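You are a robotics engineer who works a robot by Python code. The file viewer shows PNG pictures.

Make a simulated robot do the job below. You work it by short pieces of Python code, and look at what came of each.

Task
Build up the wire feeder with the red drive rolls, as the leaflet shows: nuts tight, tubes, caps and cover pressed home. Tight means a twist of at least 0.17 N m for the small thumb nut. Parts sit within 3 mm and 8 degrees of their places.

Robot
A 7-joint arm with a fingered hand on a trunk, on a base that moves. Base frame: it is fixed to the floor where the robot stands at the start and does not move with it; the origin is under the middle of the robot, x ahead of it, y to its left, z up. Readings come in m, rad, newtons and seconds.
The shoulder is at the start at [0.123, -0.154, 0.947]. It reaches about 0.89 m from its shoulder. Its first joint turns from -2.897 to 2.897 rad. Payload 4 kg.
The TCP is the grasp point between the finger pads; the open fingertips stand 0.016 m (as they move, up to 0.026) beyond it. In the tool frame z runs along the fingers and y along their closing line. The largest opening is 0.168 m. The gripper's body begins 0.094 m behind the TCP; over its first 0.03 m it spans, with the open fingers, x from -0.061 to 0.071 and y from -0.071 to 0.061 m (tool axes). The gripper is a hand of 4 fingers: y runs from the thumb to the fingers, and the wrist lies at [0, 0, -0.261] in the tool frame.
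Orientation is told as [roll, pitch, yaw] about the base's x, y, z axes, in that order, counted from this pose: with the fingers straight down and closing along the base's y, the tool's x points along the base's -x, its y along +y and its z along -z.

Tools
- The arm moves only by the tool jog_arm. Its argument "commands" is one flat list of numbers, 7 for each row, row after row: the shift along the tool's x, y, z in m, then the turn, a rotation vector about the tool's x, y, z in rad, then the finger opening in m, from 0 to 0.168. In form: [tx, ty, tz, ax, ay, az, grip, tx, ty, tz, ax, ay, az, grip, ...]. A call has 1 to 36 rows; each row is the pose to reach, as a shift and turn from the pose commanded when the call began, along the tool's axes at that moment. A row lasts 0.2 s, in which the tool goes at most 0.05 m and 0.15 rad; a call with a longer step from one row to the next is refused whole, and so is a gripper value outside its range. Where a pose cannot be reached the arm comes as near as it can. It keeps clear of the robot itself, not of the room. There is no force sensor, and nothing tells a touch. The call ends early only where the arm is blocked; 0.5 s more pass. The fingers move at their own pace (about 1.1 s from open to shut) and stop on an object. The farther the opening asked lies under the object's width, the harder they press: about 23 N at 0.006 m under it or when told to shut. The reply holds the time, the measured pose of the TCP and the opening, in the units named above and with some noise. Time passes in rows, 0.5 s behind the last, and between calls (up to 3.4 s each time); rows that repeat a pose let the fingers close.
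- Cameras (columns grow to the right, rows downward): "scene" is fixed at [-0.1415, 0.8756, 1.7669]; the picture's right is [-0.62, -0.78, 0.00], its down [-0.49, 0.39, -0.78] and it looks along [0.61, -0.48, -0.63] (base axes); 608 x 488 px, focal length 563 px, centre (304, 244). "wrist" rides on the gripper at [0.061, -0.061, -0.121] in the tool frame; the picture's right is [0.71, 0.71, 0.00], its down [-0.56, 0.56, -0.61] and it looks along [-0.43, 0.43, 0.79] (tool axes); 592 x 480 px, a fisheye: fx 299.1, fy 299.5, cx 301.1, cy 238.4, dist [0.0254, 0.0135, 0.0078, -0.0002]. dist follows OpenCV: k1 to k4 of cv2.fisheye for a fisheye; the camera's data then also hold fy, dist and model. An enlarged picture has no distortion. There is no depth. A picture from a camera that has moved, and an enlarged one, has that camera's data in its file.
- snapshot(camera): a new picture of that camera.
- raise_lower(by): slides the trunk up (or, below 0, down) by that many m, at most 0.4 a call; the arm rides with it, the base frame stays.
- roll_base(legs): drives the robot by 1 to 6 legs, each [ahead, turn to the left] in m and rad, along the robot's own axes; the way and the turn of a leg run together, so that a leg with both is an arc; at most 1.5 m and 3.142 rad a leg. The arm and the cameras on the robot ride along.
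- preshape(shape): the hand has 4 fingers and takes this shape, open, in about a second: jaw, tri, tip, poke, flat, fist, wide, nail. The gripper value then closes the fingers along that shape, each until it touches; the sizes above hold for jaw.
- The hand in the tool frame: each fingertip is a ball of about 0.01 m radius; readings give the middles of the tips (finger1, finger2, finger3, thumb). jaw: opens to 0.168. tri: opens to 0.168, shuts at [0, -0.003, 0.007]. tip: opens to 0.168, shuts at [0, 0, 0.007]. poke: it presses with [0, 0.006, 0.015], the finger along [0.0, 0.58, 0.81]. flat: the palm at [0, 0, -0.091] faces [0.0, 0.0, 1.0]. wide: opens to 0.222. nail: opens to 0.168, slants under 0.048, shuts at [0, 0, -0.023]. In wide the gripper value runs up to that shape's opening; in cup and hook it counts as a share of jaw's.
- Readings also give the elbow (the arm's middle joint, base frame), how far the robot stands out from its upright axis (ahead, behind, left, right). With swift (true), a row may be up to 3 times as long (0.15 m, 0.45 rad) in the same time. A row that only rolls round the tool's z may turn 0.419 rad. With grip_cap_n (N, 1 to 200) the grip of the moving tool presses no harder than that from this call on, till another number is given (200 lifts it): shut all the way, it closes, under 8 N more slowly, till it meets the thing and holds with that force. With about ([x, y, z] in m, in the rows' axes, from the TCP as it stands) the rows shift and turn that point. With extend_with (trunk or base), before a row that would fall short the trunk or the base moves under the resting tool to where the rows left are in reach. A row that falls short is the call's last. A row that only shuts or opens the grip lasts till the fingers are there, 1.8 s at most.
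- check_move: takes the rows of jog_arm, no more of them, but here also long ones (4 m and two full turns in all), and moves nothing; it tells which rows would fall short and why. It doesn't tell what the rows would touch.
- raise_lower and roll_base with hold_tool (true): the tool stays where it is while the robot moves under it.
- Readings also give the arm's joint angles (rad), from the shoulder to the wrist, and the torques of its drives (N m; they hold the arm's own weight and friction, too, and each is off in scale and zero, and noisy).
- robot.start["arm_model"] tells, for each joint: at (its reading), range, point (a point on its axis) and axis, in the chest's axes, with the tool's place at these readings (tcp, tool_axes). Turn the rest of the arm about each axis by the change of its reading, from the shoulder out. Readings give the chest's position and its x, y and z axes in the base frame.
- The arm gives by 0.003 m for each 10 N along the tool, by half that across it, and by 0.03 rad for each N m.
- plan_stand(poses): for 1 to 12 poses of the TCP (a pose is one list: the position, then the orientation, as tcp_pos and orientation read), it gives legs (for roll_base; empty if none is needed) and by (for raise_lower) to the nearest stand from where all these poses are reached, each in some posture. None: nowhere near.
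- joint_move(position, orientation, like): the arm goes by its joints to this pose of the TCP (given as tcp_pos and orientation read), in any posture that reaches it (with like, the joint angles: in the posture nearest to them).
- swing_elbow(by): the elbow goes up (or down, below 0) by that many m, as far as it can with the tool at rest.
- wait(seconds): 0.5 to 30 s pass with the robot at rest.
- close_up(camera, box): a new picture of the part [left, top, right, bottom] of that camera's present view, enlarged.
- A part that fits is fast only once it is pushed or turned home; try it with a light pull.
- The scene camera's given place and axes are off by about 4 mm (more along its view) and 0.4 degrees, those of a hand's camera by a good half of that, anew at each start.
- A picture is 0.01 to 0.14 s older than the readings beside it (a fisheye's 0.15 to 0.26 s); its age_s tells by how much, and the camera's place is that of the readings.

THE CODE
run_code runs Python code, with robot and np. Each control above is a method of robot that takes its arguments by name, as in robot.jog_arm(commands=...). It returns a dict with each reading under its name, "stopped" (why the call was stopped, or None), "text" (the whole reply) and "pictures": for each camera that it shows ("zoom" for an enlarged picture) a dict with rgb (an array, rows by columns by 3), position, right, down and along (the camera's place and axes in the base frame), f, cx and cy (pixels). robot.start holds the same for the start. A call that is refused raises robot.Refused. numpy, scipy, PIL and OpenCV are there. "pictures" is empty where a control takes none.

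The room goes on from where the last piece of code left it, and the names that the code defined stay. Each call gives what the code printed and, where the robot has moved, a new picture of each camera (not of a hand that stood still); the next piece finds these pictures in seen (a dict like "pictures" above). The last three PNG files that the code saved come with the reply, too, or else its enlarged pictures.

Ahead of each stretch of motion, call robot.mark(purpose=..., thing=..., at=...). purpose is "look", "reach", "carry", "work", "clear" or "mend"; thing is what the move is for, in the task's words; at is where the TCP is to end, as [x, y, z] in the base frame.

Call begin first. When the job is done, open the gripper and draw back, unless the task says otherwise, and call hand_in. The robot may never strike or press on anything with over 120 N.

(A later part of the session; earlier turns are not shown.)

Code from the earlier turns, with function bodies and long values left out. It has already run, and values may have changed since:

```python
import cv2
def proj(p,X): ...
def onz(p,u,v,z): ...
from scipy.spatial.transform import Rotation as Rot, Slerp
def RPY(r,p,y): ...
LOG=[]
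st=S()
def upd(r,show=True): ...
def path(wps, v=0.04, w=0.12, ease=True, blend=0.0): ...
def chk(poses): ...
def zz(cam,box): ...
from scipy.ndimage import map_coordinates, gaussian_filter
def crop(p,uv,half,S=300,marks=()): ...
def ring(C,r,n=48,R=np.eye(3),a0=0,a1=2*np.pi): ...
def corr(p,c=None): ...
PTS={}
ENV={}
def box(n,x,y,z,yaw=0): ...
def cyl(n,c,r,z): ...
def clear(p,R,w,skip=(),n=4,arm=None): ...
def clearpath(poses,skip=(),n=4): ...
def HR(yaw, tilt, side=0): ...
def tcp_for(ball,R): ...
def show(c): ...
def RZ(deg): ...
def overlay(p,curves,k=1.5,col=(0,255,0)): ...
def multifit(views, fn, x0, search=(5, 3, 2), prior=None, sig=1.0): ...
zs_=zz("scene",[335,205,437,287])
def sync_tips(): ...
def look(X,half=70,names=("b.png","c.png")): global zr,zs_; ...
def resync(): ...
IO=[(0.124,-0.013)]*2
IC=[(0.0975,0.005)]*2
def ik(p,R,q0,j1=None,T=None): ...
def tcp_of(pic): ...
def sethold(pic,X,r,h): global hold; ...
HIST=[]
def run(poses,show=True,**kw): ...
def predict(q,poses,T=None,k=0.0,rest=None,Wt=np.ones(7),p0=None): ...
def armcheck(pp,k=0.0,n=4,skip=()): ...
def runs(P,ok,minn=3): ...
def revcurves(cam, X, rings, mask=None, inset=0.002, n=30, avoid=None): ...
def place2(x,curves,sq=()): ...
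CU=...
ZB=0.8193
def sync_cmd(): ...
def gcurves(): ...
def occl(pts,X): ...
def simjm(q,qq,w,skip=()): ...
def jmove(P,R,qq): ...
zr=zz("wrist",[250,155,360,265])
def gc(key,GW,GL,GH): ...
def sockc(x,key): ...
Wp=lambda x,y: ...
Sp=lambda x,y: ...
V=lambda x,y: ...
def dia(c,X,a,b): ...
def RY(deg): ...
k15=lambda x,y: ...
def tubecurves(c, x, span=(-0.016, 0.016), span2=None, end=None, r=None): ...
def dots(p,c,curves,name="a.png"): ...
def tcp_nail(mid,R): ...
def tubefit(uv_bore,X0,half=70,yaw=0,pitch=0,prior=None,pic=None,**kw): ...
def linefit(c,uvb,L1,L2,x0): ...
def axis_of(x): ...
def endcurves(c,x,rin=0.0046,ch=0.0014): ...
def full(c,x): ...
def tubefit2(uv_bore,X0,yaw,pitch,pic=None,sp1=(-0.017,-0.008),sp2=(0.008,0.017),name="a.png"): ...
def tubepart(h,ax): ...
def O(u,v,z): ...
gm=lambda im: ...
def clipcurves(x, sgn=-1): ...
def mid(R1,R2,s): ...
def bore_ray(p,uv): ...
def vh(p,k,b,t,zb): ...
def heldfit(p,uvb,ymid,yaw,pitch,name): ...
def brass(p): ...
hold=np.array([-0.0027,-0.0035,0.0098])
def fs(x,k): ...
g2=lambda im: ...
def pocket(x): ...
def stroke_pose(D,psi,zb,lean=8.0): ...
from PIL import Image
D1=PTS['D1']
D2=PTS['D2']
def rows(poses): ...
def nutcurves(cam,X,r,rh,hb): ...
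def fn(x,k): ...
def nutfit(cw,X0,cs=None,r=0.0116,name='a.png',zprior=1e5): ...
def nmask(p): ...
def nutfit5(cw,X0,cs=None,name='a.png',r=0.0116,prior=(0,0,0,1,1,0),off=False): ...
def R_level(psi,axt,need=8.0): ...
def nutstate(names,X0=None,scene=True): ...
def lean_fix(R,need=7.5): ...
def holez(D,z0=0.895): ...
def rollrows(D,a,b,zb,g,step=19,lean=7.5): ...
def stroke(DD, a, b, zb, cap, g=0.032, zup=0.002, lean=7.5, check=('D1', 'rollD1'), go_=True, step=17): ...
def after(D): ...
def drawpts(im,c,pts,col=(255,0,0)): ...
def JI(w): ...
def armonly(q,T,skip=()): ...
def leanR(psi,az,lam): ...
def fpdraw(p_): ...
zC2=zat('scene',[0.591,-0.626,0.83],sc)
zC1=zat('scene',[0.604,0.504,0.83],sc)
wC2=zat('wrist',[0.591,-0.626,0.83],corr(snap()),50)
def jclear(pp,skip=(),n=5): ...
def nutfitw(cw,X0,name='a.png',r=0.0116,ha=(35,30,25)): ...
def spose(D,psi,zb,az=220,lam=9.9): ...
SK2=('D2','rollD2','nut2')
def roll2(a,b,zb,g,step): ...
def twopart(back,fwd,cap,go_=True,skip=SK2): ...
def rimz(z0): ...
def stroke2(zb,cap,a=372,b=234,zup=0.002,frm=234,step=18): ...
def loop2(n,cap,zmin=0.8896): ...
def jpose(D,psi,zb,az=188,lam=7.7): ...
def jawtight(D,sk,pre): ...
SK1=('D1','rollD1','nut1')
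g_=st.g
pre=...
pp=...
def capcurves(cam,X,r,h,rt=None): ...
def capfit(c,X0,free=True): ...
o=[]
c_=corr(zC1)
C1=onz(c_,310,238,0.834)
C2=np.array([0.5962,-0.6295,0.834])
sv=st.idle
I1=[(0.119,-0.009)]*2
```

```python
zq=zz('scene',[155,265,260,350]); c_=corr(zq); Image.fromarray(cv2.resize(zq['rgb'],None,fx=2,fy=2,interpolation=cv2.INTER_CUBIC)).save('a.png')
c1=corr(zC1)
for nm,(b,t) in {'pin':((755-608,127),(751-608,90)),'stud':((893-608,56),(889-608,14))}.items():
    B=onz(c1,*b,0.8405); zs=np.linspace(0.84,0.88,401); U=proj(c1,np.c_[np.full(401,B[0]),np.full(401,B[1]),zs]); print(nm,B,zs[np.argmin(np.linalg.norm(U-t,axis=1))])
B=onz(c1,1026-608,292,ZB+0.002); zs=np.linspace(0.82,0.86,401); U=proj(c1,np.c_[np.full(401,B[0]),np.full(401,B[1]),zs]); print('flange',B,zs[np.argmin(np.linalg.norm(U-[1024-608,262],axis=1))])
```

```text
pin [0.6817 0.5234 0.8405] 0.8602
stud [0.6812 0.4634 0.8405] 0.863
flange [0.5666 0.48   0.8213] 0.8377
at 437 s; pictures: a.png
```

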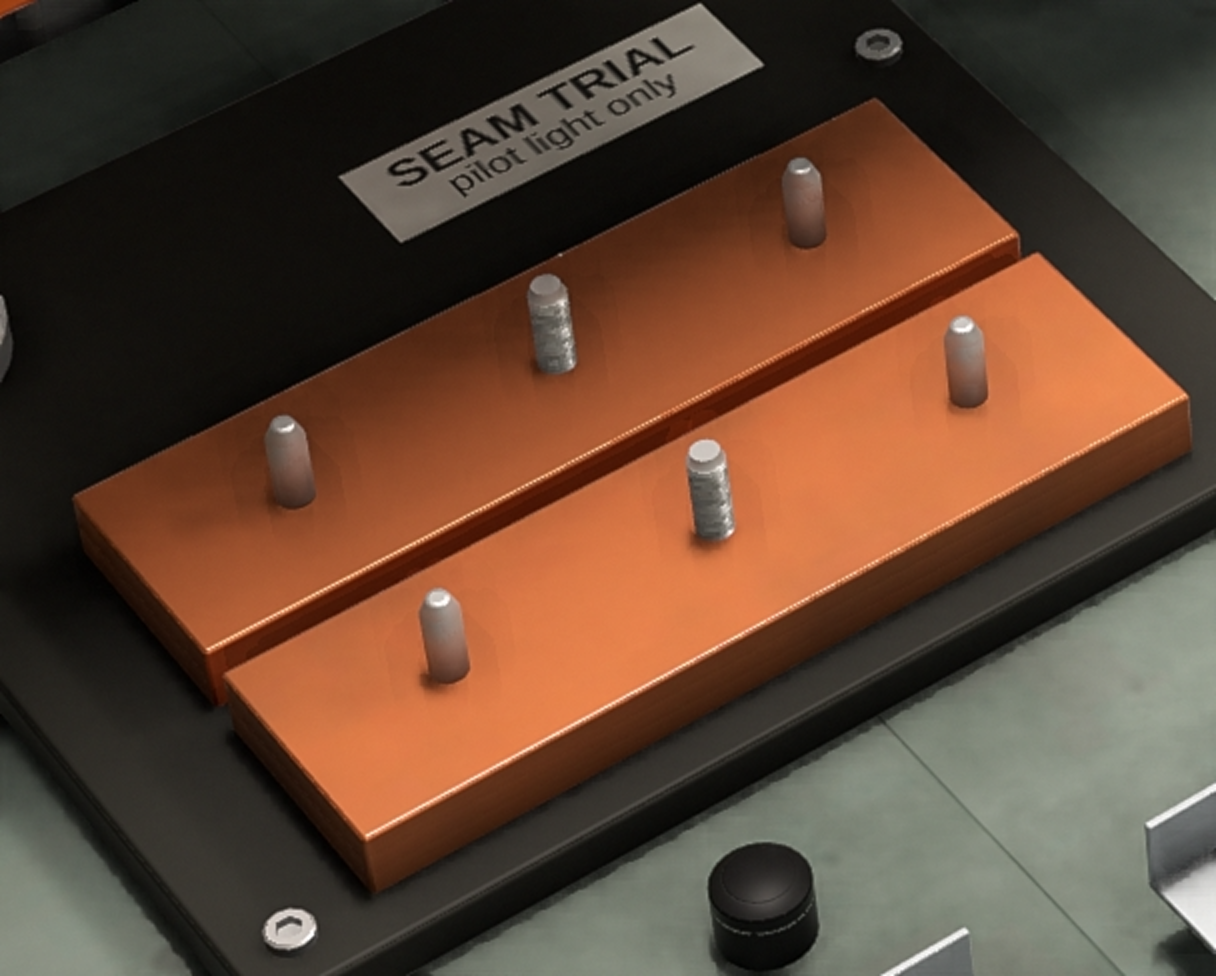

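```python
ENV.pop('studs')
for i,(x_,y_) in enumerate([(x_,y_) for x_ in (0.6815,0.735) for y_ in (0.403,0.463,0.523)]): cyl('stud%d'%i,(x_,y_),0.0045,(0.84,0.863))
box('ang2f',(0.565,0.569),(0.48,0.665),(ZB,0.838)); box('ang1f',(0.565,0.569),(0.258,0.441),(ZB,0.838)); box('ang2',(0.51,0.569),(0.48,0.665),(ZB,0.8235)); box('ang1',(0.51,0.569),(0.258,0.441),(ZB,0.8235))
gc_={}
for h in HIST: gc_[tuple(np.round(h[3],3))]=h[2][-1][2]
for l in LOG:
    if l['shape']=='tip' and l['clock']<240:
        t=np.array(l['fingertips']); g=gc_.get(tuple(np.round(l['joint angles'],3)))
        print(round(l['clock']),g,'w %.3f'%l['width'],'pinch %.4f'%((t[1,1]-t[3,1])/2),'idle',t[0,[0,2]],t[2,[0,2]],'lean %.0f'%np.degrees(np.arccos(-RPY(*l['orientation'])[2,2])),np.round(l['tcp_pos'],3))
```

```text
1 None w 0.168 pinch 0.0928 idle [ 0.1201 -0.0086] [-0.1206 -0.0085] lean 0 [ 0.418 -0.264  1.062]
3 None w 0.074 pinch 0.0471 idle [ 0.1237 -0.013 ] [-0.1242 -0.0134] lean 20 [ 0.5  -0.13  1.04]
4 None w 0.064 pinch 0.0403 idle [ 0.1237 -0.013 ] [-0.1242 -0.0134] lean 10 [ 0.532 -0.028  0.88 ]
5 None w 0.064 pinch 0.0403 idle [ 0.1237 -0.013 ] [-0.1242 -0.0134] lean 10 [ 0.532 -0.028  0.88 ]
8 None w 0.058 pinch 0.0392 idle [ 0.1237 -0.013 ] [-0.1242 -0.0134] lean 9 [0.568 0.061 0.85 ]
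11 None w 0.043 pinch 0.0256 idle [ 0.1151 -0.0058] [-0.109   0.0004] lean 9 [0.566 0.057 0.84 ]
11 None w 0.043 pinch 0.0256 idle [ 0.1153 -0.0057] [-0.107  -0.0001] lean 9 [0.566 0.059 0.84 ]
12 None w 0.043 pinch 0.0256 idle [ 0.1077 -0.0001] [-0.0975  0.005 ] lean 9 [0.568 0.06  0.883]
13 None w 0.043 pinch 0.0256 idle [ 0.1077 -0.0001] [-0.0975  0.005 ] lean 9 [0.568 0.059 0.883]
13 None w 0.043 pinch 0.0256 idle [ 0.1077 -0.0001] [-0.0975  0.005 ] lean 9 [0.568 0.059 0.883]
16 None w 0.043 pinch 0.0256 idle [ 0.1077 -0.0001] [-0.0975  0.005 ] lean 9 [0.706 0.018 0.904]
18 None w 0.043 pinch 0.0256 idle [ 0.1077 -0.0001] [-0.0975  0.005 ] lean 9 [0.707 0.017 0.88 ]
19 None w 0.047 pinch 0.0284 idle [ 0.1077 -0.0001] [-0.0975  0.005 ] lean 9 [0.705 0.017 0.879]
21 None w 0.057 pinch 0.0369 idle [ 0.1246 -0.0117] [-0.1242 -0.0133] lean 9 [ 0.599 -0.05   0.961]
25 None w 0.056 pinch 0.0371 idle [ 0.1246 -0.0117] [-0.1242 -0.0133] lean 9 [ 0.6   -0.048  0.961]
27 None w 0.058 pinch 0.0377 idle [ 0.1246 -0.0117] [-0.1242 -0.0133] lean 5 [ 0.635 -0.269  0.951]
32 None w 0.058 pinch 0.0377 idle [ 0.1246 -0.0117] [-0.1242 -0.0133] lean 5 [ 0.632 -0.273  0.951]
36 None w 0.058 pinch 0.0377 idle [ 0.1246 -0.0117] [-0.1242 -0.0133] lean 5 [ 0.632 -0.272  0.952]
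51 None w 0.058 pinch 0.0377 idle [ 0.1246 -0.0117] [-0.1242 -0.0133] lean 5 [ 0.632 -0.28   0.951]
54 None w 0.056 pinch 0.0371 idle [ 0.1246 -0.0117] [-0.1242 -0.0133] lean 10 [ 0.791 -0.423  0.869]
57 None w 0.035 pinch 0.0260 idle [ 0.1133 -0.0042] [-0.1174 -0.0084] lean 10 [ 0.807 -0.421  0.839]
61 0.0 w 0.035 pinch 0.0251 idle [0.0984 0.0044] [-0.0977  0.0047] lean 10 [0.656 0.082 0.946]
62 0.0 w 0.035 pinch 0.0251 idle [0.0984 0.0044] [-0.0977  0.0047] lean 10 [0.709 0.096 0.907]
64 0.0 w 0.035 pinch 0.0261 idle [0.0984 0.0044] [-0.0977  0.0047] lean 10 [0.708 0.098 0.88 ]
66 0.052 w 0.055 pinch 0.0358 idle [ 0.1227 -0.0119] [-0.1248 -0.0119] lean 10 [0.708 0.098 0.879]
68 0.049 w 0.049 pinch 0.0341 idle [ 0.1236 -0.0132] [-0.1241 -0.0129] lean 17 [0.59  0.098 0.857]
70 0.0 w 0.033 pinch 0.0272 idle [ 0.1236 -0.0132] [-0.1241 -0.0129] lean 17 [0.589 0.1   0.838]
71 0.0 w 0.035 pinch 0.0262 idle [0.1026 0.0021] [-0.1047  0.0008] lean 17 [0.586 0.096 0.915]
73 0.0 w 0.036 pinch 0.0258 idle [0.0973 0.0043] [-0.0978  0.0042] lean 18 [0.743 0.016 0.906]
74 0.0 w 0.036 pinch 0.0258 idle [0.0973 0.0043] [-0.0978  0.0042] lean 19 [0.742 0.016 0.882]
76 0.05 w 0.051 pinch 0.0349 idle [ 0.1241 -0.012 ] [-0.1239 -0.0122] lean 19 [0.743 0.016 0.88 ]
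79 0.056 w 0.055 pinch 0.0370 idle [ 0.1238 -0.0132] [-0.1239 -0.0122] lean 17 [0.594 0.158 0.963]
82 None w 0.055 pinch 0.0370 idle [ 0.1238 -0.0132] [-0.1239 -0.0122] lean 17 [0.599 0.738 0.962]
84 0.054 w 0.055 pinch 0.0370 idle [ 0.1238 -0.0132] [-0.1239 -0.0122] lean 17 [0.587 0.808 0.86 ]
87 0.0 w 0.035 pinch 0.0255 idle [ 0.1158 -0.0042] [-0.1191 -0.0084] lean 17 [0.585 0.811 0.839]
92 0.0 w 0.035 pinch 0.0252 idle [0.0968 0.0051] [-0.0984  0.0048] lean 18 [0.741 0.098 0.909]
94 0.05 w 0.035 pinch 0.0252 idle [0.0968 0.0051] [-0.0984  0.0048] lean 21 [0.74  0.096 0.881]
96 0.05 w 0.053 pinch 0.0352 idle [ 0.1215 -0.0121] [-0.1227 -0.0127] lean 21 [0.74  0.096 0.881]
98 0.036 w 0.035 pinch 0.0270 idle [ 0.1244 -0.013 ] [-0.1238 -0.013 ] lean 13 [0.636 0.295 0.875]
102 0 w 0.019 pinch 0.0190 idle [0.1029 0.0021] [-0.105   0.0011] lean 12 [0.635 0.295 0.943]
104 None w 0.018 pinch 0.0188 idle [0.102  0.0037] [-0.1015  0.0035] lean 12 [0.69  0.07  0.961]
106 0.0 w 0.019 pinch 0.0188 idle [ 0.108  -0.0012] [-0.1094 -0.0013] lean 12 [0.727 0.058 0.897]
107 0.0 w 0.019 pinch 0.0188 idle [ 0.108  -0.0012] [-0.1094 -0.0013] lean 12 [0.727 0.056 0.89 ]
108 0.03 w 0.031 pinch 0.0215 idle [ 0.108  -0.0012] [-0.1094 -0.0013] lean 12 [0.728 0.057 0.888]
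113 0.024 w 0.023 pinch 0.0211 idle [ 0.1246 -0.0129] [-0.1236 -0.0134] lean 9 [ 0.605 -0.127  0.863]
116 0 w 0.000 pinch 0.0074 idle [ 0.1181 -0.0073] [-0.1187 -0.0073] lean 8 [ 0.605 -0.124  0.906]
117 0.022 w 0.022 pinch 0.0199 idle [ 0.1233 -0.0113] [-0.1242 -0.013 ] lean 9 [ 0.605 -0.124  0.84 ]
119 0 w 0.000 pinch 0.0087 idle [ 0.1233 -0.0113] [-0.1242 -0.013 ] lean 8 [ 0.604 -0.126  0.884]
122 0.0 w 0.010 pinch 0.0149 idle [ 0.1107 -0.0033] [-0.1113 -0.0025] lean 8 [ 0.605 -0.127  0.843]
123 0 w 0.000 pinch 0.0086 idle [ 0.1169 -0.0069] [-0.1181 -0.007 ] lean 9 [ 0.605 -0.126  0.873]
124 0.03 w 0.025 pinch 0.0231 idle [ 0.124  -0.0121] [-0.1245 -0.0132] lean 9 [ 0.605 -0.124  0.885]
150 None w 0.165 pinch 0.0878 idle [ 0.1237 -0.0119] [-0.1243 -0.0114] lean 4 [ 0.604 -0.128  0.883]
153 0.0 w 0.007 pinch 0.0152 idle [ 0.1181 -0.0071] [-0.1175 -0.0072] lean 0 [ 0.606 -0.129  0.843]
154 0.0 w 0.007 pinch 0.0137 idle [ 0.1106 -0.0025] [-0.1123 -0.0029] lean 0 [ 0.603 -0.128  0.854]
156 0.0 w 0.007 pinch 0.0137 idle [ 0.1106 -0.0025] [-0.1123 -0.0029] lean 16 [ 0.728 -0.028  0.887]
158 0 w 0.007 pinch 0.0132 idle [ 0.1106 -0.0025] [-0.1123 -0.0029] lean 16 [ 0.727 -0.027  0.877]
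160 0.019 w 0.019 pinch 0.0186 idle [ 0.1237 -0.0122] [-0.1233 -0.0118] lean 17 [ 0.722 -0.03   0.89 ]
162 0.0 w 0.000 pinch 0.0067 idle [ 0.1085 -0.0018] [-0.1091 -0.0022] lean 18 [ 0.726 -0.029  0.885]
163 0.019 w 0.017 pinch 0.0186 idle [ 0.1233 -0.0119] [-0.1231 -0.0116] lean 17 [ 0.722 -0.029  0.889]
165 0.02 w 0.019 pinch 0.0193 idle [ 0.1241 -0.0129] [-0.1237 -0.0124] lean 6 [ 0.605 -0.198  0.86 ]
168 0.0 w 0.010 pinch 0.0132 idle [ 0.1137 -0.0049] [-0.1122 -0.0041] lean 6 [ 0.603 -0.198  0.843]
169 0.0 w 0.000 pinch 0.0086 idle [ 0.1226 -0.0126] [-0.1244 -0.0122] lean 6 [ 0.604 -0.192  0.852]
177 0.0 w 0.020 pinch 0.0156 idle [ 0.1112 -0.0034] [-0.1109 -0.0018] lean 5 [ 0.605 -0.196  0.84 ]
179 0.0 w 0.011 pinch 0.0158 idle [ 0.1229 -0.0114] [-0.1231 -0.0113] lean 5 [ 0.603 -0.197  0.842]
180 0.0 w 0.012 pinch 0.0128 idle [0.0995 0.0053] [-0.1023  0.0013] lean 2 [ 0.603 -0.198  0.842]
182 0.04 w 0.041 pinch 0.0295 idle [ 0.1245 -0.012 ] [-0.1247 -0.0112] lean 1 [ 0.603 -0.197  0.863]
207 None w 0.165 pinch 0.0901 idle [ 0.1241 -0.0126] [-0.1242 -0.0128] lean 3 [ 0.601 -0.194  0.866]
211 0.0 w 0.011 pinch 0.0153 idle [ 0.1137 -0.0041] [-0.1147 -0.0049] lean 3 [ 0.602 -0.194  0.842]
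212 0.0 w 0.010 pinch 0.0140 idle [ 0.1158 -0.0064] [-0.1105 -0.003 ] lean 3 [ 0.601 -0.193  0.843]
213 0.0 w 0.010 pinch 0.0131 idle [ 0.1158 -0.0064] [-0.1105 -0.003 ] lean 3 [ 0.601 -0.191  0.85 ]
214 0.0 w 0.010 pinch 0.0131 idle [ 0.1158 -0.0064] [-0.1105 -0.003 ] lean 3 [ 0.601 -0.192  0.85 ]
217 0.0 w 0.009 pinch 0.0140 idle [ 0.1158 -0.0064] [-0.1105 -0.003 ] lean 16 [0.721 0.139 0.887]
218 0 w 0.009 pinch 0.0132 idle [ 0.1158 -0.0064] [-0.1105 -0.003 ] lean 16 [0.724 0.14  0.877]
220 0.019 w 0.020 pinch 0.0188 idle [ 0.1232 -0.0122] [-0.1226 -0.0108] lean 17 [0.723 0.144 0.889]
222 0.0 w 0.000 pinch 0.0069 idle [ 0.1133 -0.0036] [-0.115  -0.0047] lean 18 [0.725 0.143 0.885]
224 0.022 w 0.021 pinch 0.0201 idle [ 0.1246 -0.0125] [-0.1229 -0.0123] lean 17 [0.723 0.139 0.891]
226 0.0 w 0.007 pinch 0.0133 idle [ 0.1115 -0.0027] [-0.1112 -0.0036] lean 16 [0.726 0.141 0.878]
227 0.0 w 0.007 pinch 0.0120 idle [ 0.1115 -0.0027] [-0.1112 -0.0036] lean 16 [0.726 0.141 0.882]
234 0.04 w 0.038 pinch 0.0293 idle [ 0.1242 -0.0125] [-0.1242 -0.0116] lean 6 [0.67  0.749 0.872]
236 0.036 w 0.036 pinch 0.0273 idle [ 0.1242 -0.0125] [-0.1242 -0.0116] lean 6 [0.667 0.754 0.842]
239 0.0 w 0.020 pinch 0.0201 idle [ 0.1151 -0.0047] [-0.1088 -0.0009] lean 6 [0.669 0.753 0.873]
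at 437 s; pictures: none, as the robot has not moved
```

```python
sv=st.idle
for psi in (180,185,190,195,200,205,210):
    R=HR(psi,-10.5); p=tcp_for([C1[0],C1[1],0.8322],R)
    st.idle=IO; a=clear(p,R,0.030,skip=('cap1',),n=3); st.idle=I1; b=clear(p,R,0.019,skip=('cap1',),n=2)
    q,e=ik(p,R,np.array([0.6,0.2,0.6,1.0,0.3,1.1,1.0])); print('  ',psi,show(a),'|',show(b),np.round(q,2),round(e,3))
st.idle=sv
Rc1=HR(198,-10.5); Pc1=tcp_for([C1[0],C1[1],0.8322],Rc1)
pu=np.array([0.675,0.125,0.965]); Ru=leanR(240,190,11)
g_=st.g; st.g=0.030
up=[(st.p+[0,0,0.001],st.R,0.029)]+path([(st.p+[-0.001,0,0.02],RY(-0.6)@RZ(3)@st.R,0.031,0.014),(st.p+[-0.01,0.008,0.045],RY(-2)@st.R,0.04,0.02),(pu,Ru,0.06,0.03)],w=0.145,blend=0.6); st.g=g_
st.held=0; jclear(up,skip=SK1); st.idle=IO; print(show(clear(pu,Ru,0.168)))
sv_=(st.p,st.R,st.g); st.p,st.R,st.g=up[-1]
tr=path([(np.array([0.625,0.30,0.96]),HR(210,-11),0.034,0.045),(Pc1+[0,-0.02,0.06],Rc1,0.032,0.04),(Pc1+[0,0,0.024],Rc1,0.032,0.02)],blend=0.8); print(clearpath(tr)); st.p,st.R,st.g=sv_
qs=predict(st.last['joint angles'],up+tr+[(Pc1,Rc1,0.03)]); print(np.round(qs[-1],2)); chk(up+tr+[(Pc1,Rc1,0.03)])
```

```text
180 bench/f2 2.4 stud5/idle1 13.4 ang2f/thumb 19.8 | bench/idle3 -2.2 stud5/idle1 13.9 [ 0.53 -0.03  1.08  0.6   0.66  1.31  2.  ] 0.01
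   185 bench/f2 2.4 stud5/idle1 7.4 ang2f/thumb 16.9 | bench/idle3 -2.4 stud5/idle1 8.1 [0.43 0.11 1.06 0.64 0.56 1.29 1.96] 0.0
   190 bench/f2 2.4 stud5/idle1 5.8 ang2f/thumb 14.1 | bench/idle3 -2.9 stud5/idle1 6.5 [0.41 0.17 1.   0.75 0.42 1.24 1.98] 0.0
   195 bench/idle3 1.1 stud5/idle1 9.4 ang2f/thumb 11.3 | bench/idle3 -3.4 stud5/idle1 10.0 [0.41 0.17 0.96 0.82 0.34 1.2  1.96] 0.0
   200 bench/idle3 -0.1 ang2f/thumb 8.5 ang2/thumb 13.2 | bench/idle3 -3.4 ang2f/thumb 10.4 [0.42 0.18 0.93 0.87 0.28 1.18 1.93] 0.0
   205 bench/idle3 -0.3 ang2f/thumb 5.9 ang2/thumb 11.1 | bench/idle3 -3.4 ang1/idle3 8.1 [0.43 0.18 0.91 0.91 0.23 1.15 1.88] 0.0
   210 bench/idle3 -0.3 ang2f/thumb 3.4 ang1/idle3 6.6 | bench/idle3 -3.4 ang1/idle3 1.2 [0.44 0.18 0.89 0.94 0.18 1.14 1.83] 0.0
8 rows; end q [0.95 0.29 0.01 1.82 0.07 1.12 0.79] [(1.6, 'postF', 'idle3', 0), (2.1, 'pinF', 'idle3', 0), (2.5, 'P1', 'f2', 0), (6.6, 'shelf', 'wrist', 0), (8.0, 'rollP1', 'f2', 0)]
shelf/palm 44.7 leaf0/j7 51.3 pinB/f2 57.9 postB/f2 67.3
[(17.2, 'cap1', 'thumb', 12), (18.9, 'ang2f', 'thumb', 12), (23.9, 'bench', 'idle3', 12), (29.2, 'seam', 'f2', 12)]
[0.51 0.05 0.93 0.88 0.31 1.18 1.97]
22 rows: every row is in reach
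fingertips at the last pose, as now bent (base frame): [[0.62, 0.507, 0.837], [0.609, 0.483, 0.832], [0.585, 0.496, 0.83], [0.597, 0.518, 0.834]]
at 437 s; pictures: scene, wrist
```

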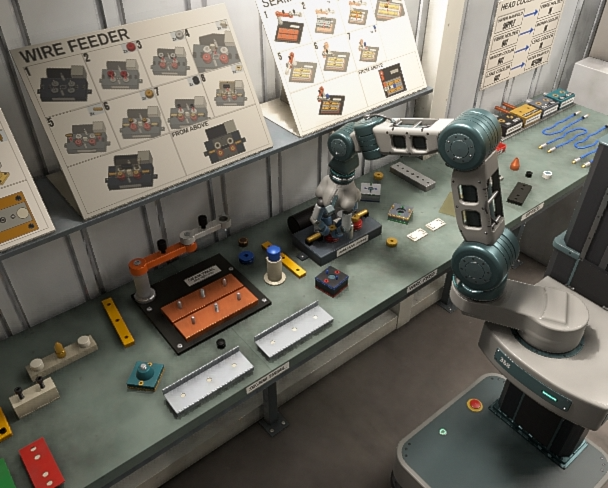

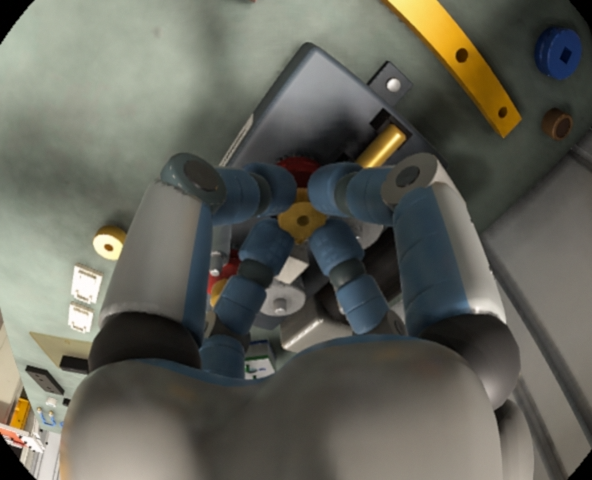

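```python
robot.mark(purpose="clear",thing="small thumb nut",at=[float(x) for x in pu])
r=run(up,show=False)
Rc1=HR(193,-10.3); Pc1=tcp_for([C1[0],C1[1],0.8322],Rc1)
robot.mark(purpose="reach",thing="black cap",at=[float(x) for x in Pc1])
r=robot.preshape(shape="tip"); upd(r,False); st.g=0.168; st.idle=IO
tr=path([(np.array([0.625,0.30,0.96]),HR(208,-11),0.034,0.045),(Pc1+[0,-0.02,0.06],Rc1,0.032,0.04),(Pc1+[0,0,0.024],Rc1,0.032,0.02)],blend=0.8); c=clearpath(tr); print(c)
if c[0][0]>5 and chk(tr):
    r=run(tr,grip_cap_n=2); sync_tips(); look(C1,60)
```

```text
[(17.2, 'cap1', 'thumb', 12), (20.9, 'ang2f', 'thumb', 12), (24.7, 'bench', 'idle3', 12), (27.2, 'stud5', 'idle1', 12)]
13 rows: every row is in reach
fingertips at the last pose, as now bent (base frame): [[0.716, 0.528, 0.895], [0.624, 0.412, 0.856], [0.49, 0.475, 0.848], [0.582, 0.592, 0.856]]
stopped None | tcp [0.6003 0.5019 0.862 ] rpy [0.002, 0.18, -2.911] w 0.0322 | err mm [-1.2  0.1 -1.1] rot [-0.002 -0.001  0.003]
  q [0.504, 0.023, 0.991, 0.688, 0.525, 1.306, 1.868] tau [0.96, -0.5, -18.38, -7.78, 0.21, -0.28, -0.05] elbow [0.3827, 0.2701, 1.1142] chest [0.1814, -0.1418, 0.998]
  tips [[0.1228, 0.0009, -0.0123], [0.0004, 0.0246, 0.0059], [-0.1226, 0.0005, -0.0108], [0.0007, -0.0242, 0.0061]]
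at 443 s; pictures: scene, wrist, b.png, c.png
```

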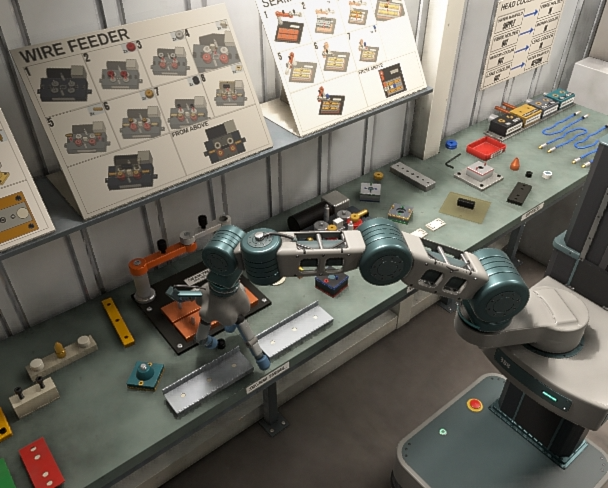

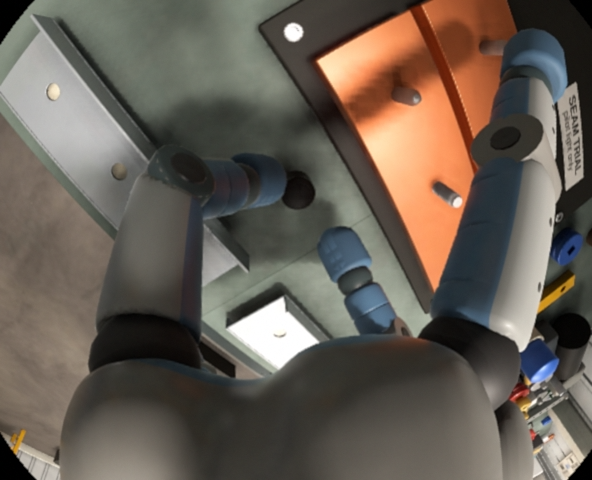

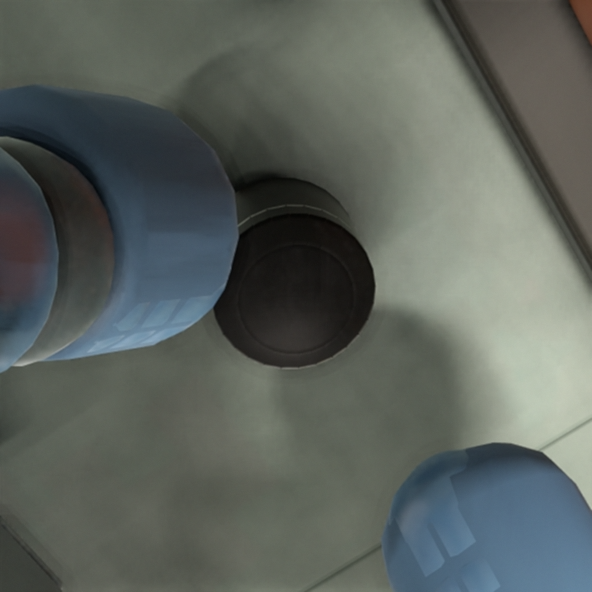

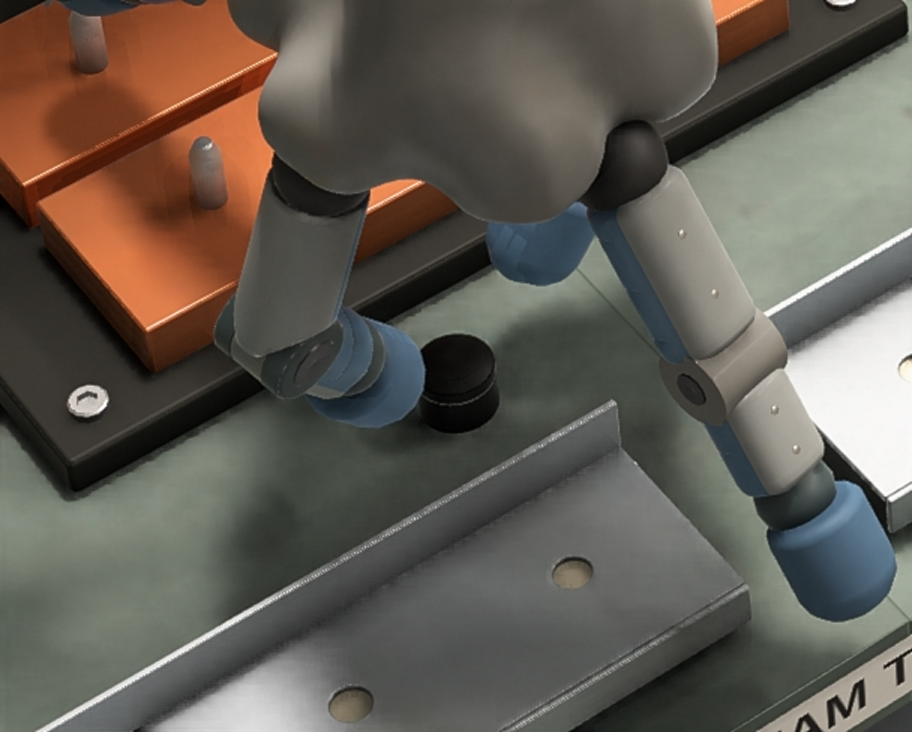

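```python
def kmask(p,thr=None):
    a=p['rgb'].astype(float); a=np.stack([gaussian_filter(a[...,k],1.2) for k in range(3)],-1)
    blue=(a[...,2]>a[...,0]*1.25+4)
    return ~blue
def capcv(c,X,r=0.0098,h=0.0142,near=True):
    m=kmask(c); out=[]
    for rr,dz,side,ha in [(r,0,"far",100)]+([(r,0,"near",55)] if near else [])+[(r,-h,"near",55)]:
        az=np.arctan2(*(c["position"]-X)[[1,0]])+(np.pi if side=="far" else 0); P=ring([0,0,dz],rr,36,a0=az-np.radians(ha),a1=az+np.radians(ha)); ok=np.ones(len(P),bool)
        for k in (0.88,1.0,1.14):
            uv=np.round(proj(c,P*[k,k,1]+X)).astype(int); ok&=m[np.clip(uv[:,1],0,m.shape[0]-1),np.clip(uv[:,0],0,m.shape[1]-1)]
        out+=runs(P,ok)
    return out
cw=corr(zr); cs=corr(zs_); Xw=onz(cw,295,290,0.8335); Xs=onz(cs,458/1.5,362/1.5,0.8335); print(Xw,Xs)
def fn(x,k):
    c=[cw,cs][k]; X0=[Xw,Xs][k]; X=np.array([x[2*k],x[2*k+1],ZB+x[5]])
    return [q*[x[4]/0.0098,x[4]/0.0098,x[5]/0.0142]+X for q in CU[k]]
CU=[capcv(cw,Xw),capcv(cs,Xs,near=False)]
x,e=multifit([(cw,0,0.5),(cs,1,1)],fn,[Xw[0],Xw[1],Xs[0],Xs[1],0.0098,0.0142],search=(8,5,3,2),sig=1.2); print(np.round(x,4),e,'dv',st.p-tcp_of(zr)[0])
g3=lambda a:(255*(a/255.)**0.55).astype(np.uint8)
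Image.fromarray(np.hstack([g3(overlay(cw,fn(x,0),1.0)),g3(crop(cs,proj(cs,Xs)[0],60,592,[(proj(cs,c),(0,255,0)) for c in fn(x,1)]))])).save('a.png')
```

```text
[0.6038 0.5035 0.8335] [0.6039 0.5008 0.8335]
[0.6034 0.5032 0.6044 0.5019 0.0098 0.0138] 0.1076404183753516 dv [0.0017 0.0009 0.0026]
at 443 s; pictures: a.png
```

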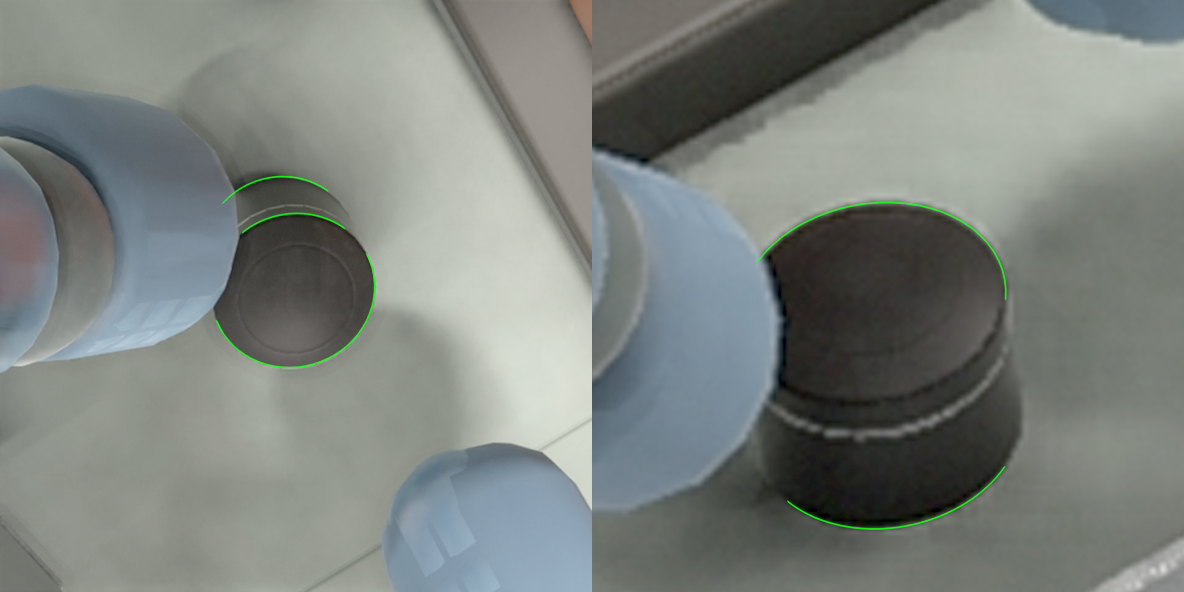

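```python
C1=np.array([0.6036,0.5029,0.8331]); CR,CH=0.0098,0.0138
def capfit5(cw,X0,cs=None,name='a.png',prior=(0,0,0,1,1),Rn=None,search=(7,5,3,2)):
    x=np.r_[X0,0,0,0] if len(X0)==3 else np.r_[X0[:5],0]
    views=[(cw,0,0.5)]+([(cs,1,1)] if cs is not None else [])
    for it in range(2):
        CU=[capcv(c,x[:3],CR,CH,near=(k==0)) for c,k,_ in views]
        fn=lambda x,k:place2(x,CU[k])
        x,e=multifit(views,fn,x,search=search if it==0 else (3,2),prior=list(prior)+[10],sig=1.2)
    print("fit",np.round(x[:3],4),np.round(np.degrees(x[3:5]),1),round(e,2))
    im=g3(overlay(cw,fn(x,0),1.0))
    if cs is not None: im=np.hstack([im,g3(crop(cs,proj(cs,x[:3])[0],60,im.shape[0],[(proj(cs,c),(0,255,0)) for c in fn(x,1)]))])
    Image.fromarray(im).save(name); return x
Rc1=HR(192,-9.6); Pg=tcp_for([C1[0],C1[1],0.8318],Rc1)+[0.0013,0.0004,0.0014]
pp=path([(Pg+[0,0,0.007],Rc1,0.031,0.012),(Pg,Rc1,0.029,0.007)],blend=0.5); print(clearpath(pp)); ok=chk(pp)
r=run(pp); sync_tips(); look(C1,60); pv,Rv=tcp_of(zr)
x=capfit5(corr(zr),C1,prior=(0,0,1e5,1e3,1e3)); print('in tool',Rv.T@(x[:3]-[0,0,0.002]-pv),'dv',st.p-pv)
x=capfit5(corr(zr),x[:3],prior=(0,0,0,1e3,1e3)); print('in tool',Rv.T@(x[:3]-[0,0,0.002]-pv))
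```

```text
[(1.2, 'bench', 'idle3', 3), (3.8, 'cap1', 'f2', 3), (4.4, 'stud5', 'idle1', 3), (15.4, 'ang2f', 'thumb', 3)]
4 rows: every row is in reach
fingertips at the last pose, as now bent (base frame): [[0.721, 0.527, 0.872], [0.61, 0.478, 0.834], [0.484, 0.477, 0.83], [0.6, 0.526, 0.834]]
stopped None | tcp [0.6032 0.5022 0.8393] rpy [0.001, 0.169, -2.926] w 0.0301 | err mm [-0.6 -0.9 -0.8] rot [-0.001 -0.002  0.006]
  q [0.49, 0.066, 1.004, 0.738, 0.403, 1.26, 1.977] tau [-0.25, -0.13, -18.8, -7.17, 0.05, -0.43, 0.0] elbow [0.3868, 0.2722, 1.1096] chest [0.1814, -0.1417, 0.998]
  tips [[0.1231, 0.0003, -0.0128], [-0.0006, 0.0241, 0.0065], [-0.1242, 0.0007, -0.0131], [0.0007, -0.0242, 0.0061]]
fit [0.6037 0.503  0.8331] [ 0. -0.] 0.22
in tool [ 0.0008 -0.0012  0.0068] dv [0.0017 0.0016 0.0024]
fit [0.6035 0.5028 0.8325] [ 0. -0.] 0.1
in tool [ 0.0005 -0.0009  0.0074]
at 444 s; pictures: scene, wrist, b.png, c.png, a.png
```

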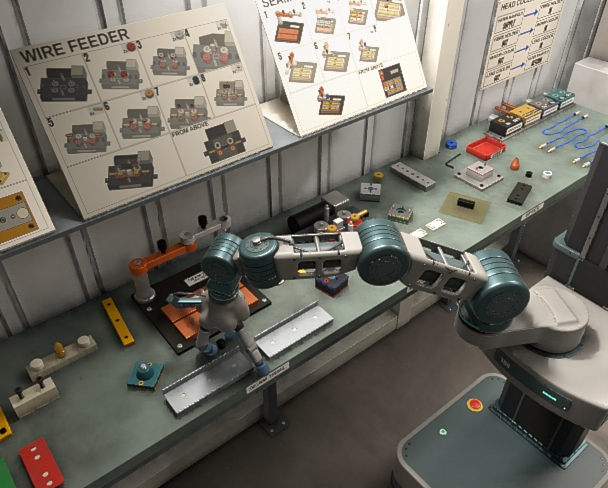

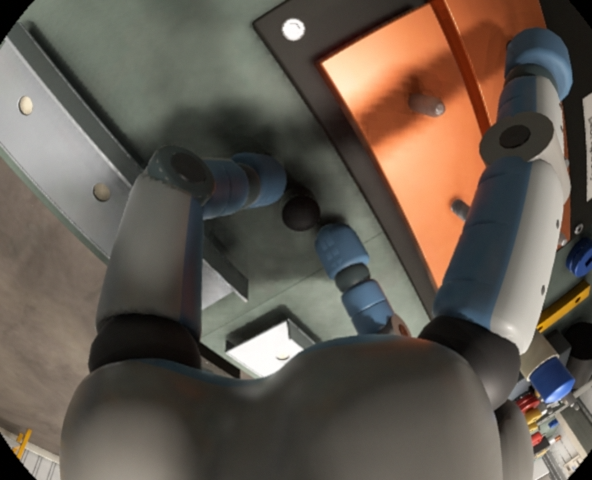

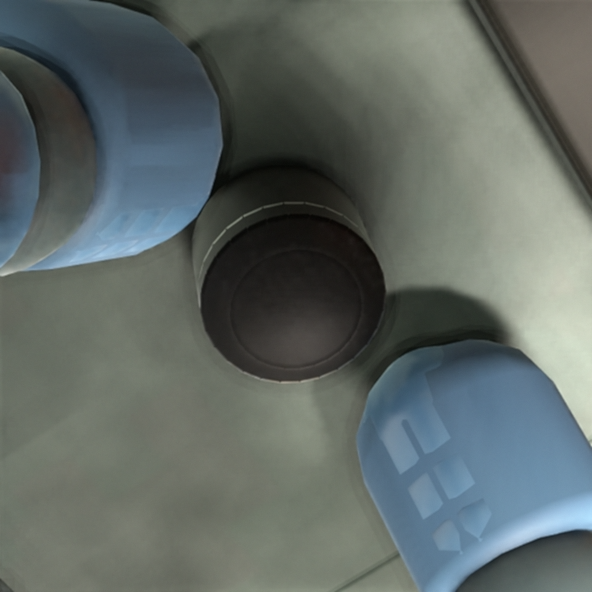

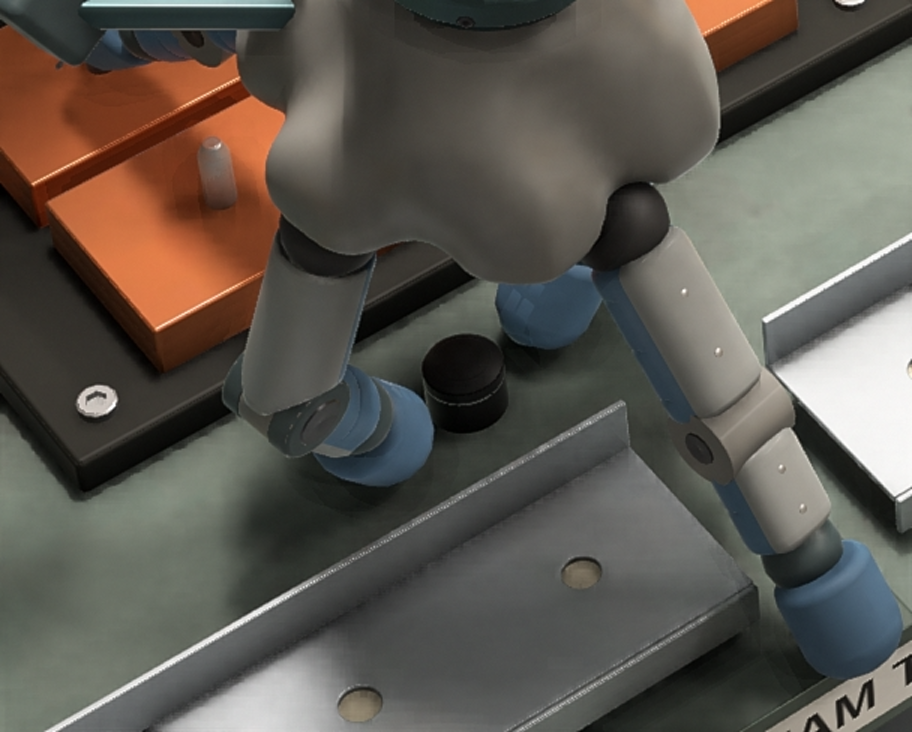

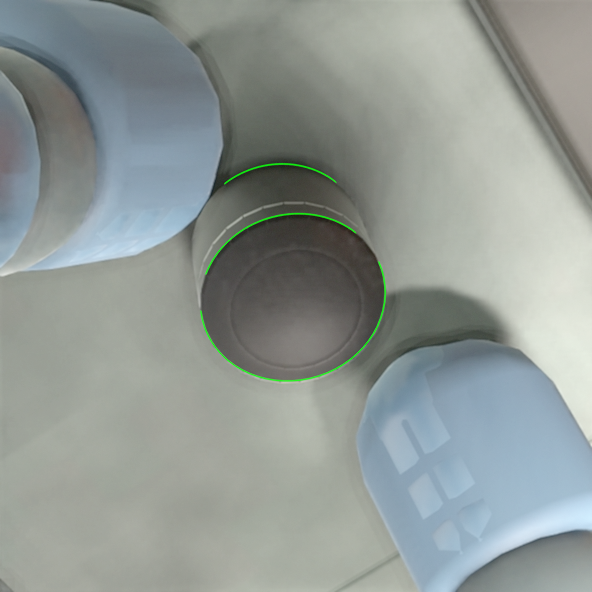

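```python
P=st.p+st.R@np.array([0.0005,-0.0009,0.0008]); R=st.R
pp=[(P,R,0.026),(P,R,0.026)]+[(P,R,0.0)]*3+[(P+[0,-0.15*max(0,dz-0.01),dz],R,0.0) for dz in (0.003,0.009,0.018,0.028,0.034)]
r=run(pp,grip_cap_n=2); sync_tips(); look(C1+[0,-0.0036,0.034],60)
```

```text
stopped None | tcp [0.6029 0.5029 0.8566] rpy [-0.006, 0.169, -2.935] w 0.0154 | err mm [ -1.3   2.4 -16.8] rot [ 0.006 -0.    -0.002]
  q [0.524, 0.002, 1.038, 0.614, 0.557, 1.339, 1.859] tau [0.59, -0.73, -18.5, -7.44, 0.17, -0.33, -0.04] elbow [0.3872, 0.2725, 1.1014] chest [0.1815, -0.1416, 0.998]
  tips [[0.116, 0.0007, -0.0064], [0.0007, 0.0173, 0.007], [-0.1145, 0.0007, -0.0055], [0.0002, -0.0174, 0.0066]]
at 447 s; pictures: scene, wrist, b.png, c.png
```

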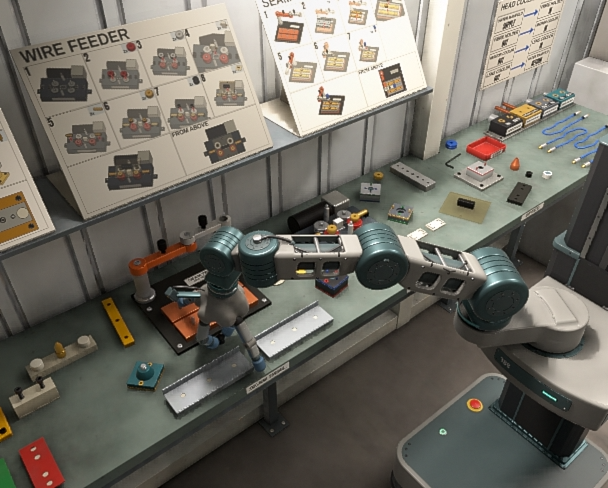

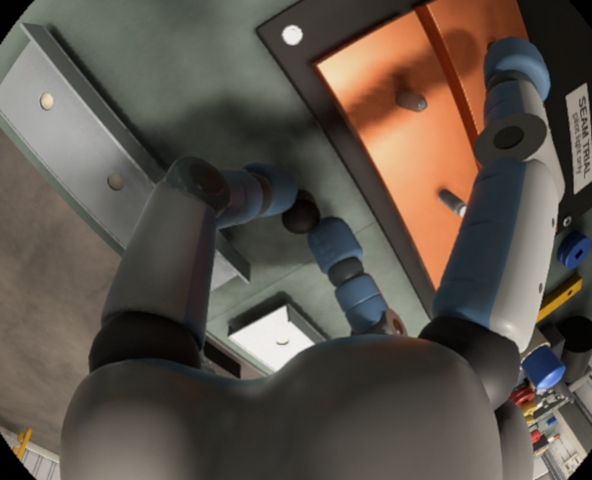

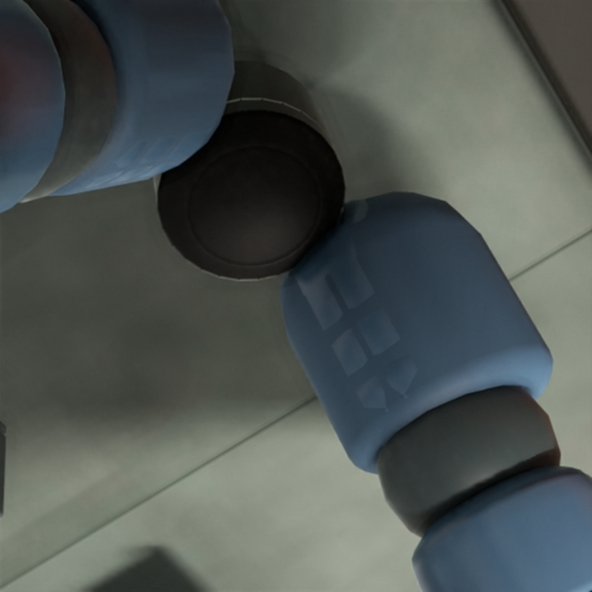

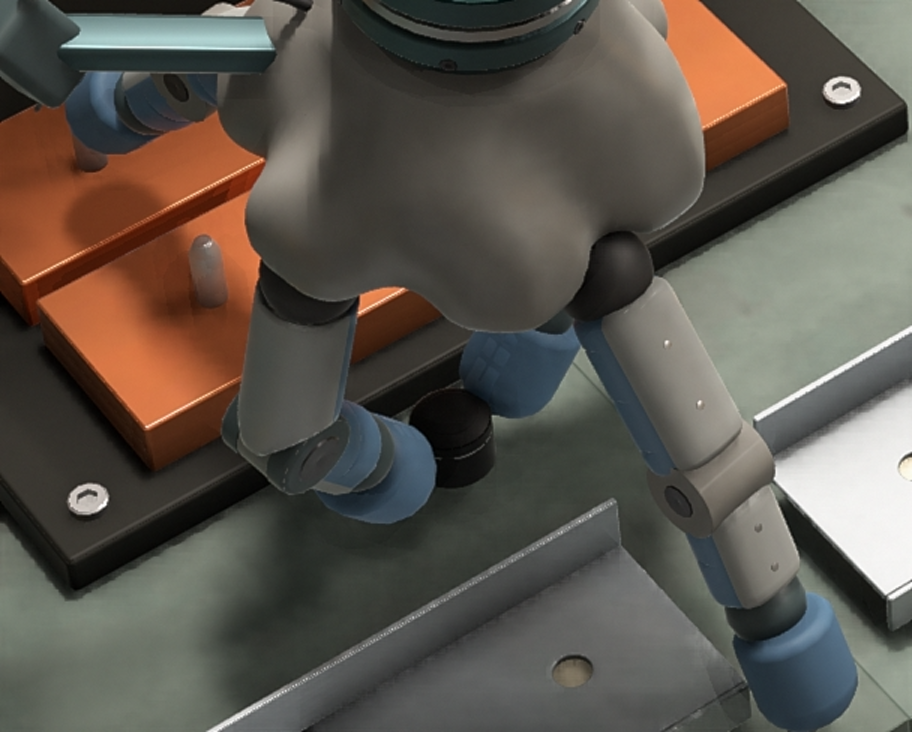

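```python
print(st.last['text'][:1200])
Rk=st.R.copy(); pk=st.p.copy(); resync(); sync_cmd(); print(st.p,pk)
```

```text
clock: 446.9
tcp_pos: [0.6029, 0.5029, 0.8566]
orientation: [-0.006, 0.169, -2.935]
width: 0.0154
shape: tip
fingertips: [[0.116, 0.0007, -0.0064], [0.0007, 0.0173, 0.007], [-0.1145, 0.0007, -0.0055], [0.0002, -0.0174, 0.0066]]
joint angles: [0.524, 0.002, 1.038, 0.614, 0.557, 1.339, 1.859]
joint torques: [0.59, -0.73, -18.5, -7.44, 0.17, -0.33, -0.04]
elbow: [0.3872, 0.2725, 1.1014]
out of reach, approached as far as the arm can: row 9 (row 9: the arm can't take that pose from this posture; short by 0.011 m and 0.0 rad)
joints allow a turn about the tool's z of: [1.222, -4.887]
trunk travel left (down, up): [-0.482, 0.108]
robot x, y, heading: [0.181, -0.1457, 1.568]
stands out: [0.737, 0.26, 0.267, 0.547]
chest position: [0.1815, -0.1416, 0.998]
chest axes: [[-0.0004, 1.0, -0.0001], [-1.0, -0.0004, 0.0001], [0.0001, 0.0001, 1.0]]
sync mm [-0.3  0.2 -0. ] [-0.0164  0.0027  0.0003] res 0.0012 meas-cmd [ 0.3 -0.2  0. ]
[0.6026 0.5031 0.8566] [0.6042 0.5005 0.8734]
at 447 s; pictures: scene, wrist
```

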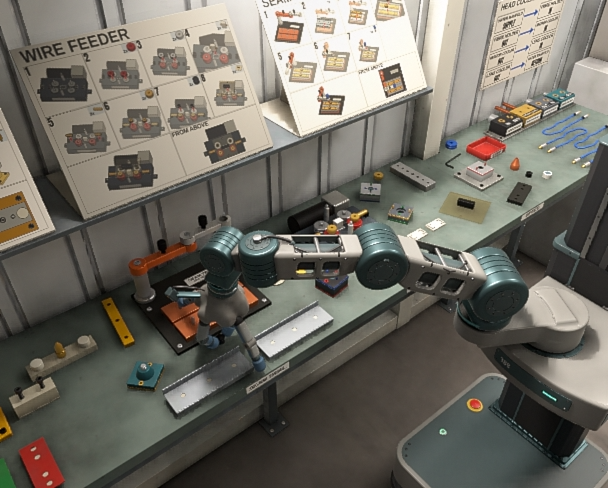

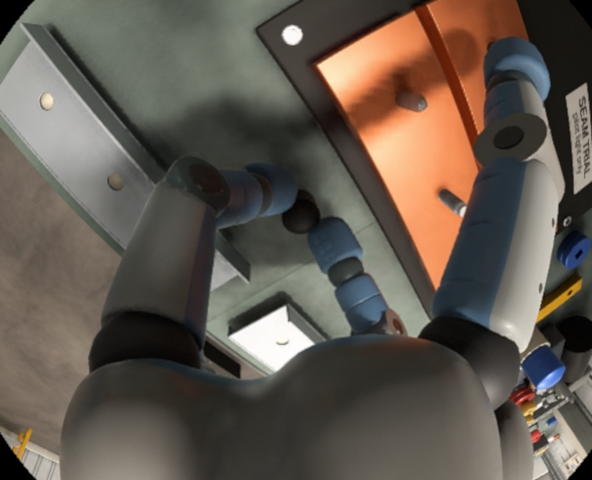

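```python
st.R=Rk
look(st.p+[0,0,-0.005],60); pv,Rv=tcp_of(zr); cw=corr(zr)
x=capfit5(cw,pv+Rv@np.array([0.0,0,0.0046]),prior=(0,0,0,0.5,0.5))
axc=Rv.T@Rot.from_rotvec([x[3],x[4],0]).apply([0,0,-1]); print(np.round(np.degrees(axc),1)); sethold(zr,x[:3],CR,CH); st.held=0.016; ENV.pop('cap1',None)
P1=PTS['P1']; P2=PTS['P2']; print(P1,P2)
def cap_pose(Pt,psi,lean,zbot,dx=0.0):
    R=leanR(psi,180,lean); bot=hold+axc*CH; return np.array([Pt[0]+dx,Pt[1],zbot])-R@bot,R
Ph,Rh=cap_pose(P1,184,16.5,P1[2]+0.005)
st.idle=I1
wp=[(st.p+[0.002,-0.05,0.03],st.R,0,0.025),(np.array([0.635,0.30,0.955]),HR(188,-13),0,0.045),(Ph+[-0.035,0.03,0.045],RY(-1.5)@Rh,0,0.04),(Ph,Rh,0,0.018)]
pp=path(wp,blend=0.8); print(len(pp),clearpath(pp,n=6)); qs=armcheck(pp); chk(pp)
```

```text
fit [0.6031 0.5031 0.8517] [-0.6  0.1] 0.08
[-9.7  0.7 56.5]
hold [ 0.     -0.0002  0.0046]
[0.7488 0.0967 0.8842] [0.7492 0.0169 0.8843]
16 [(4.2, 'P1', 'part', 15), (6.3, 'shelf', 'wrist', 15), (9.9, 'leaf0', 'wrist', 15), (12.4, 'guide', 'f2', 15), (13.7, 'nut1', 'part', 14), (13.7, 'rollP1', 'part', 15)]
end q [0.76 0.65 0.27 1.72 0.07 0.87 1.61] j5 at [0.6036 0.0909 1.1878] P1/part 4.2 shelf/wrist 6.3 leaf0/wrist 9.9 guide/f2 12.4
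16 rows: every row is in reach
fingertips at the last pose, as now bent (base frame): [[0.856, 0.105, 0.944], [0.75, 0.079, 0.899], [0.635, 0.089, 0.879], [0.747, 0.114, 0.899]]
at 447 s; pictures: scene, wrist, b.png, c.png, a.png
```

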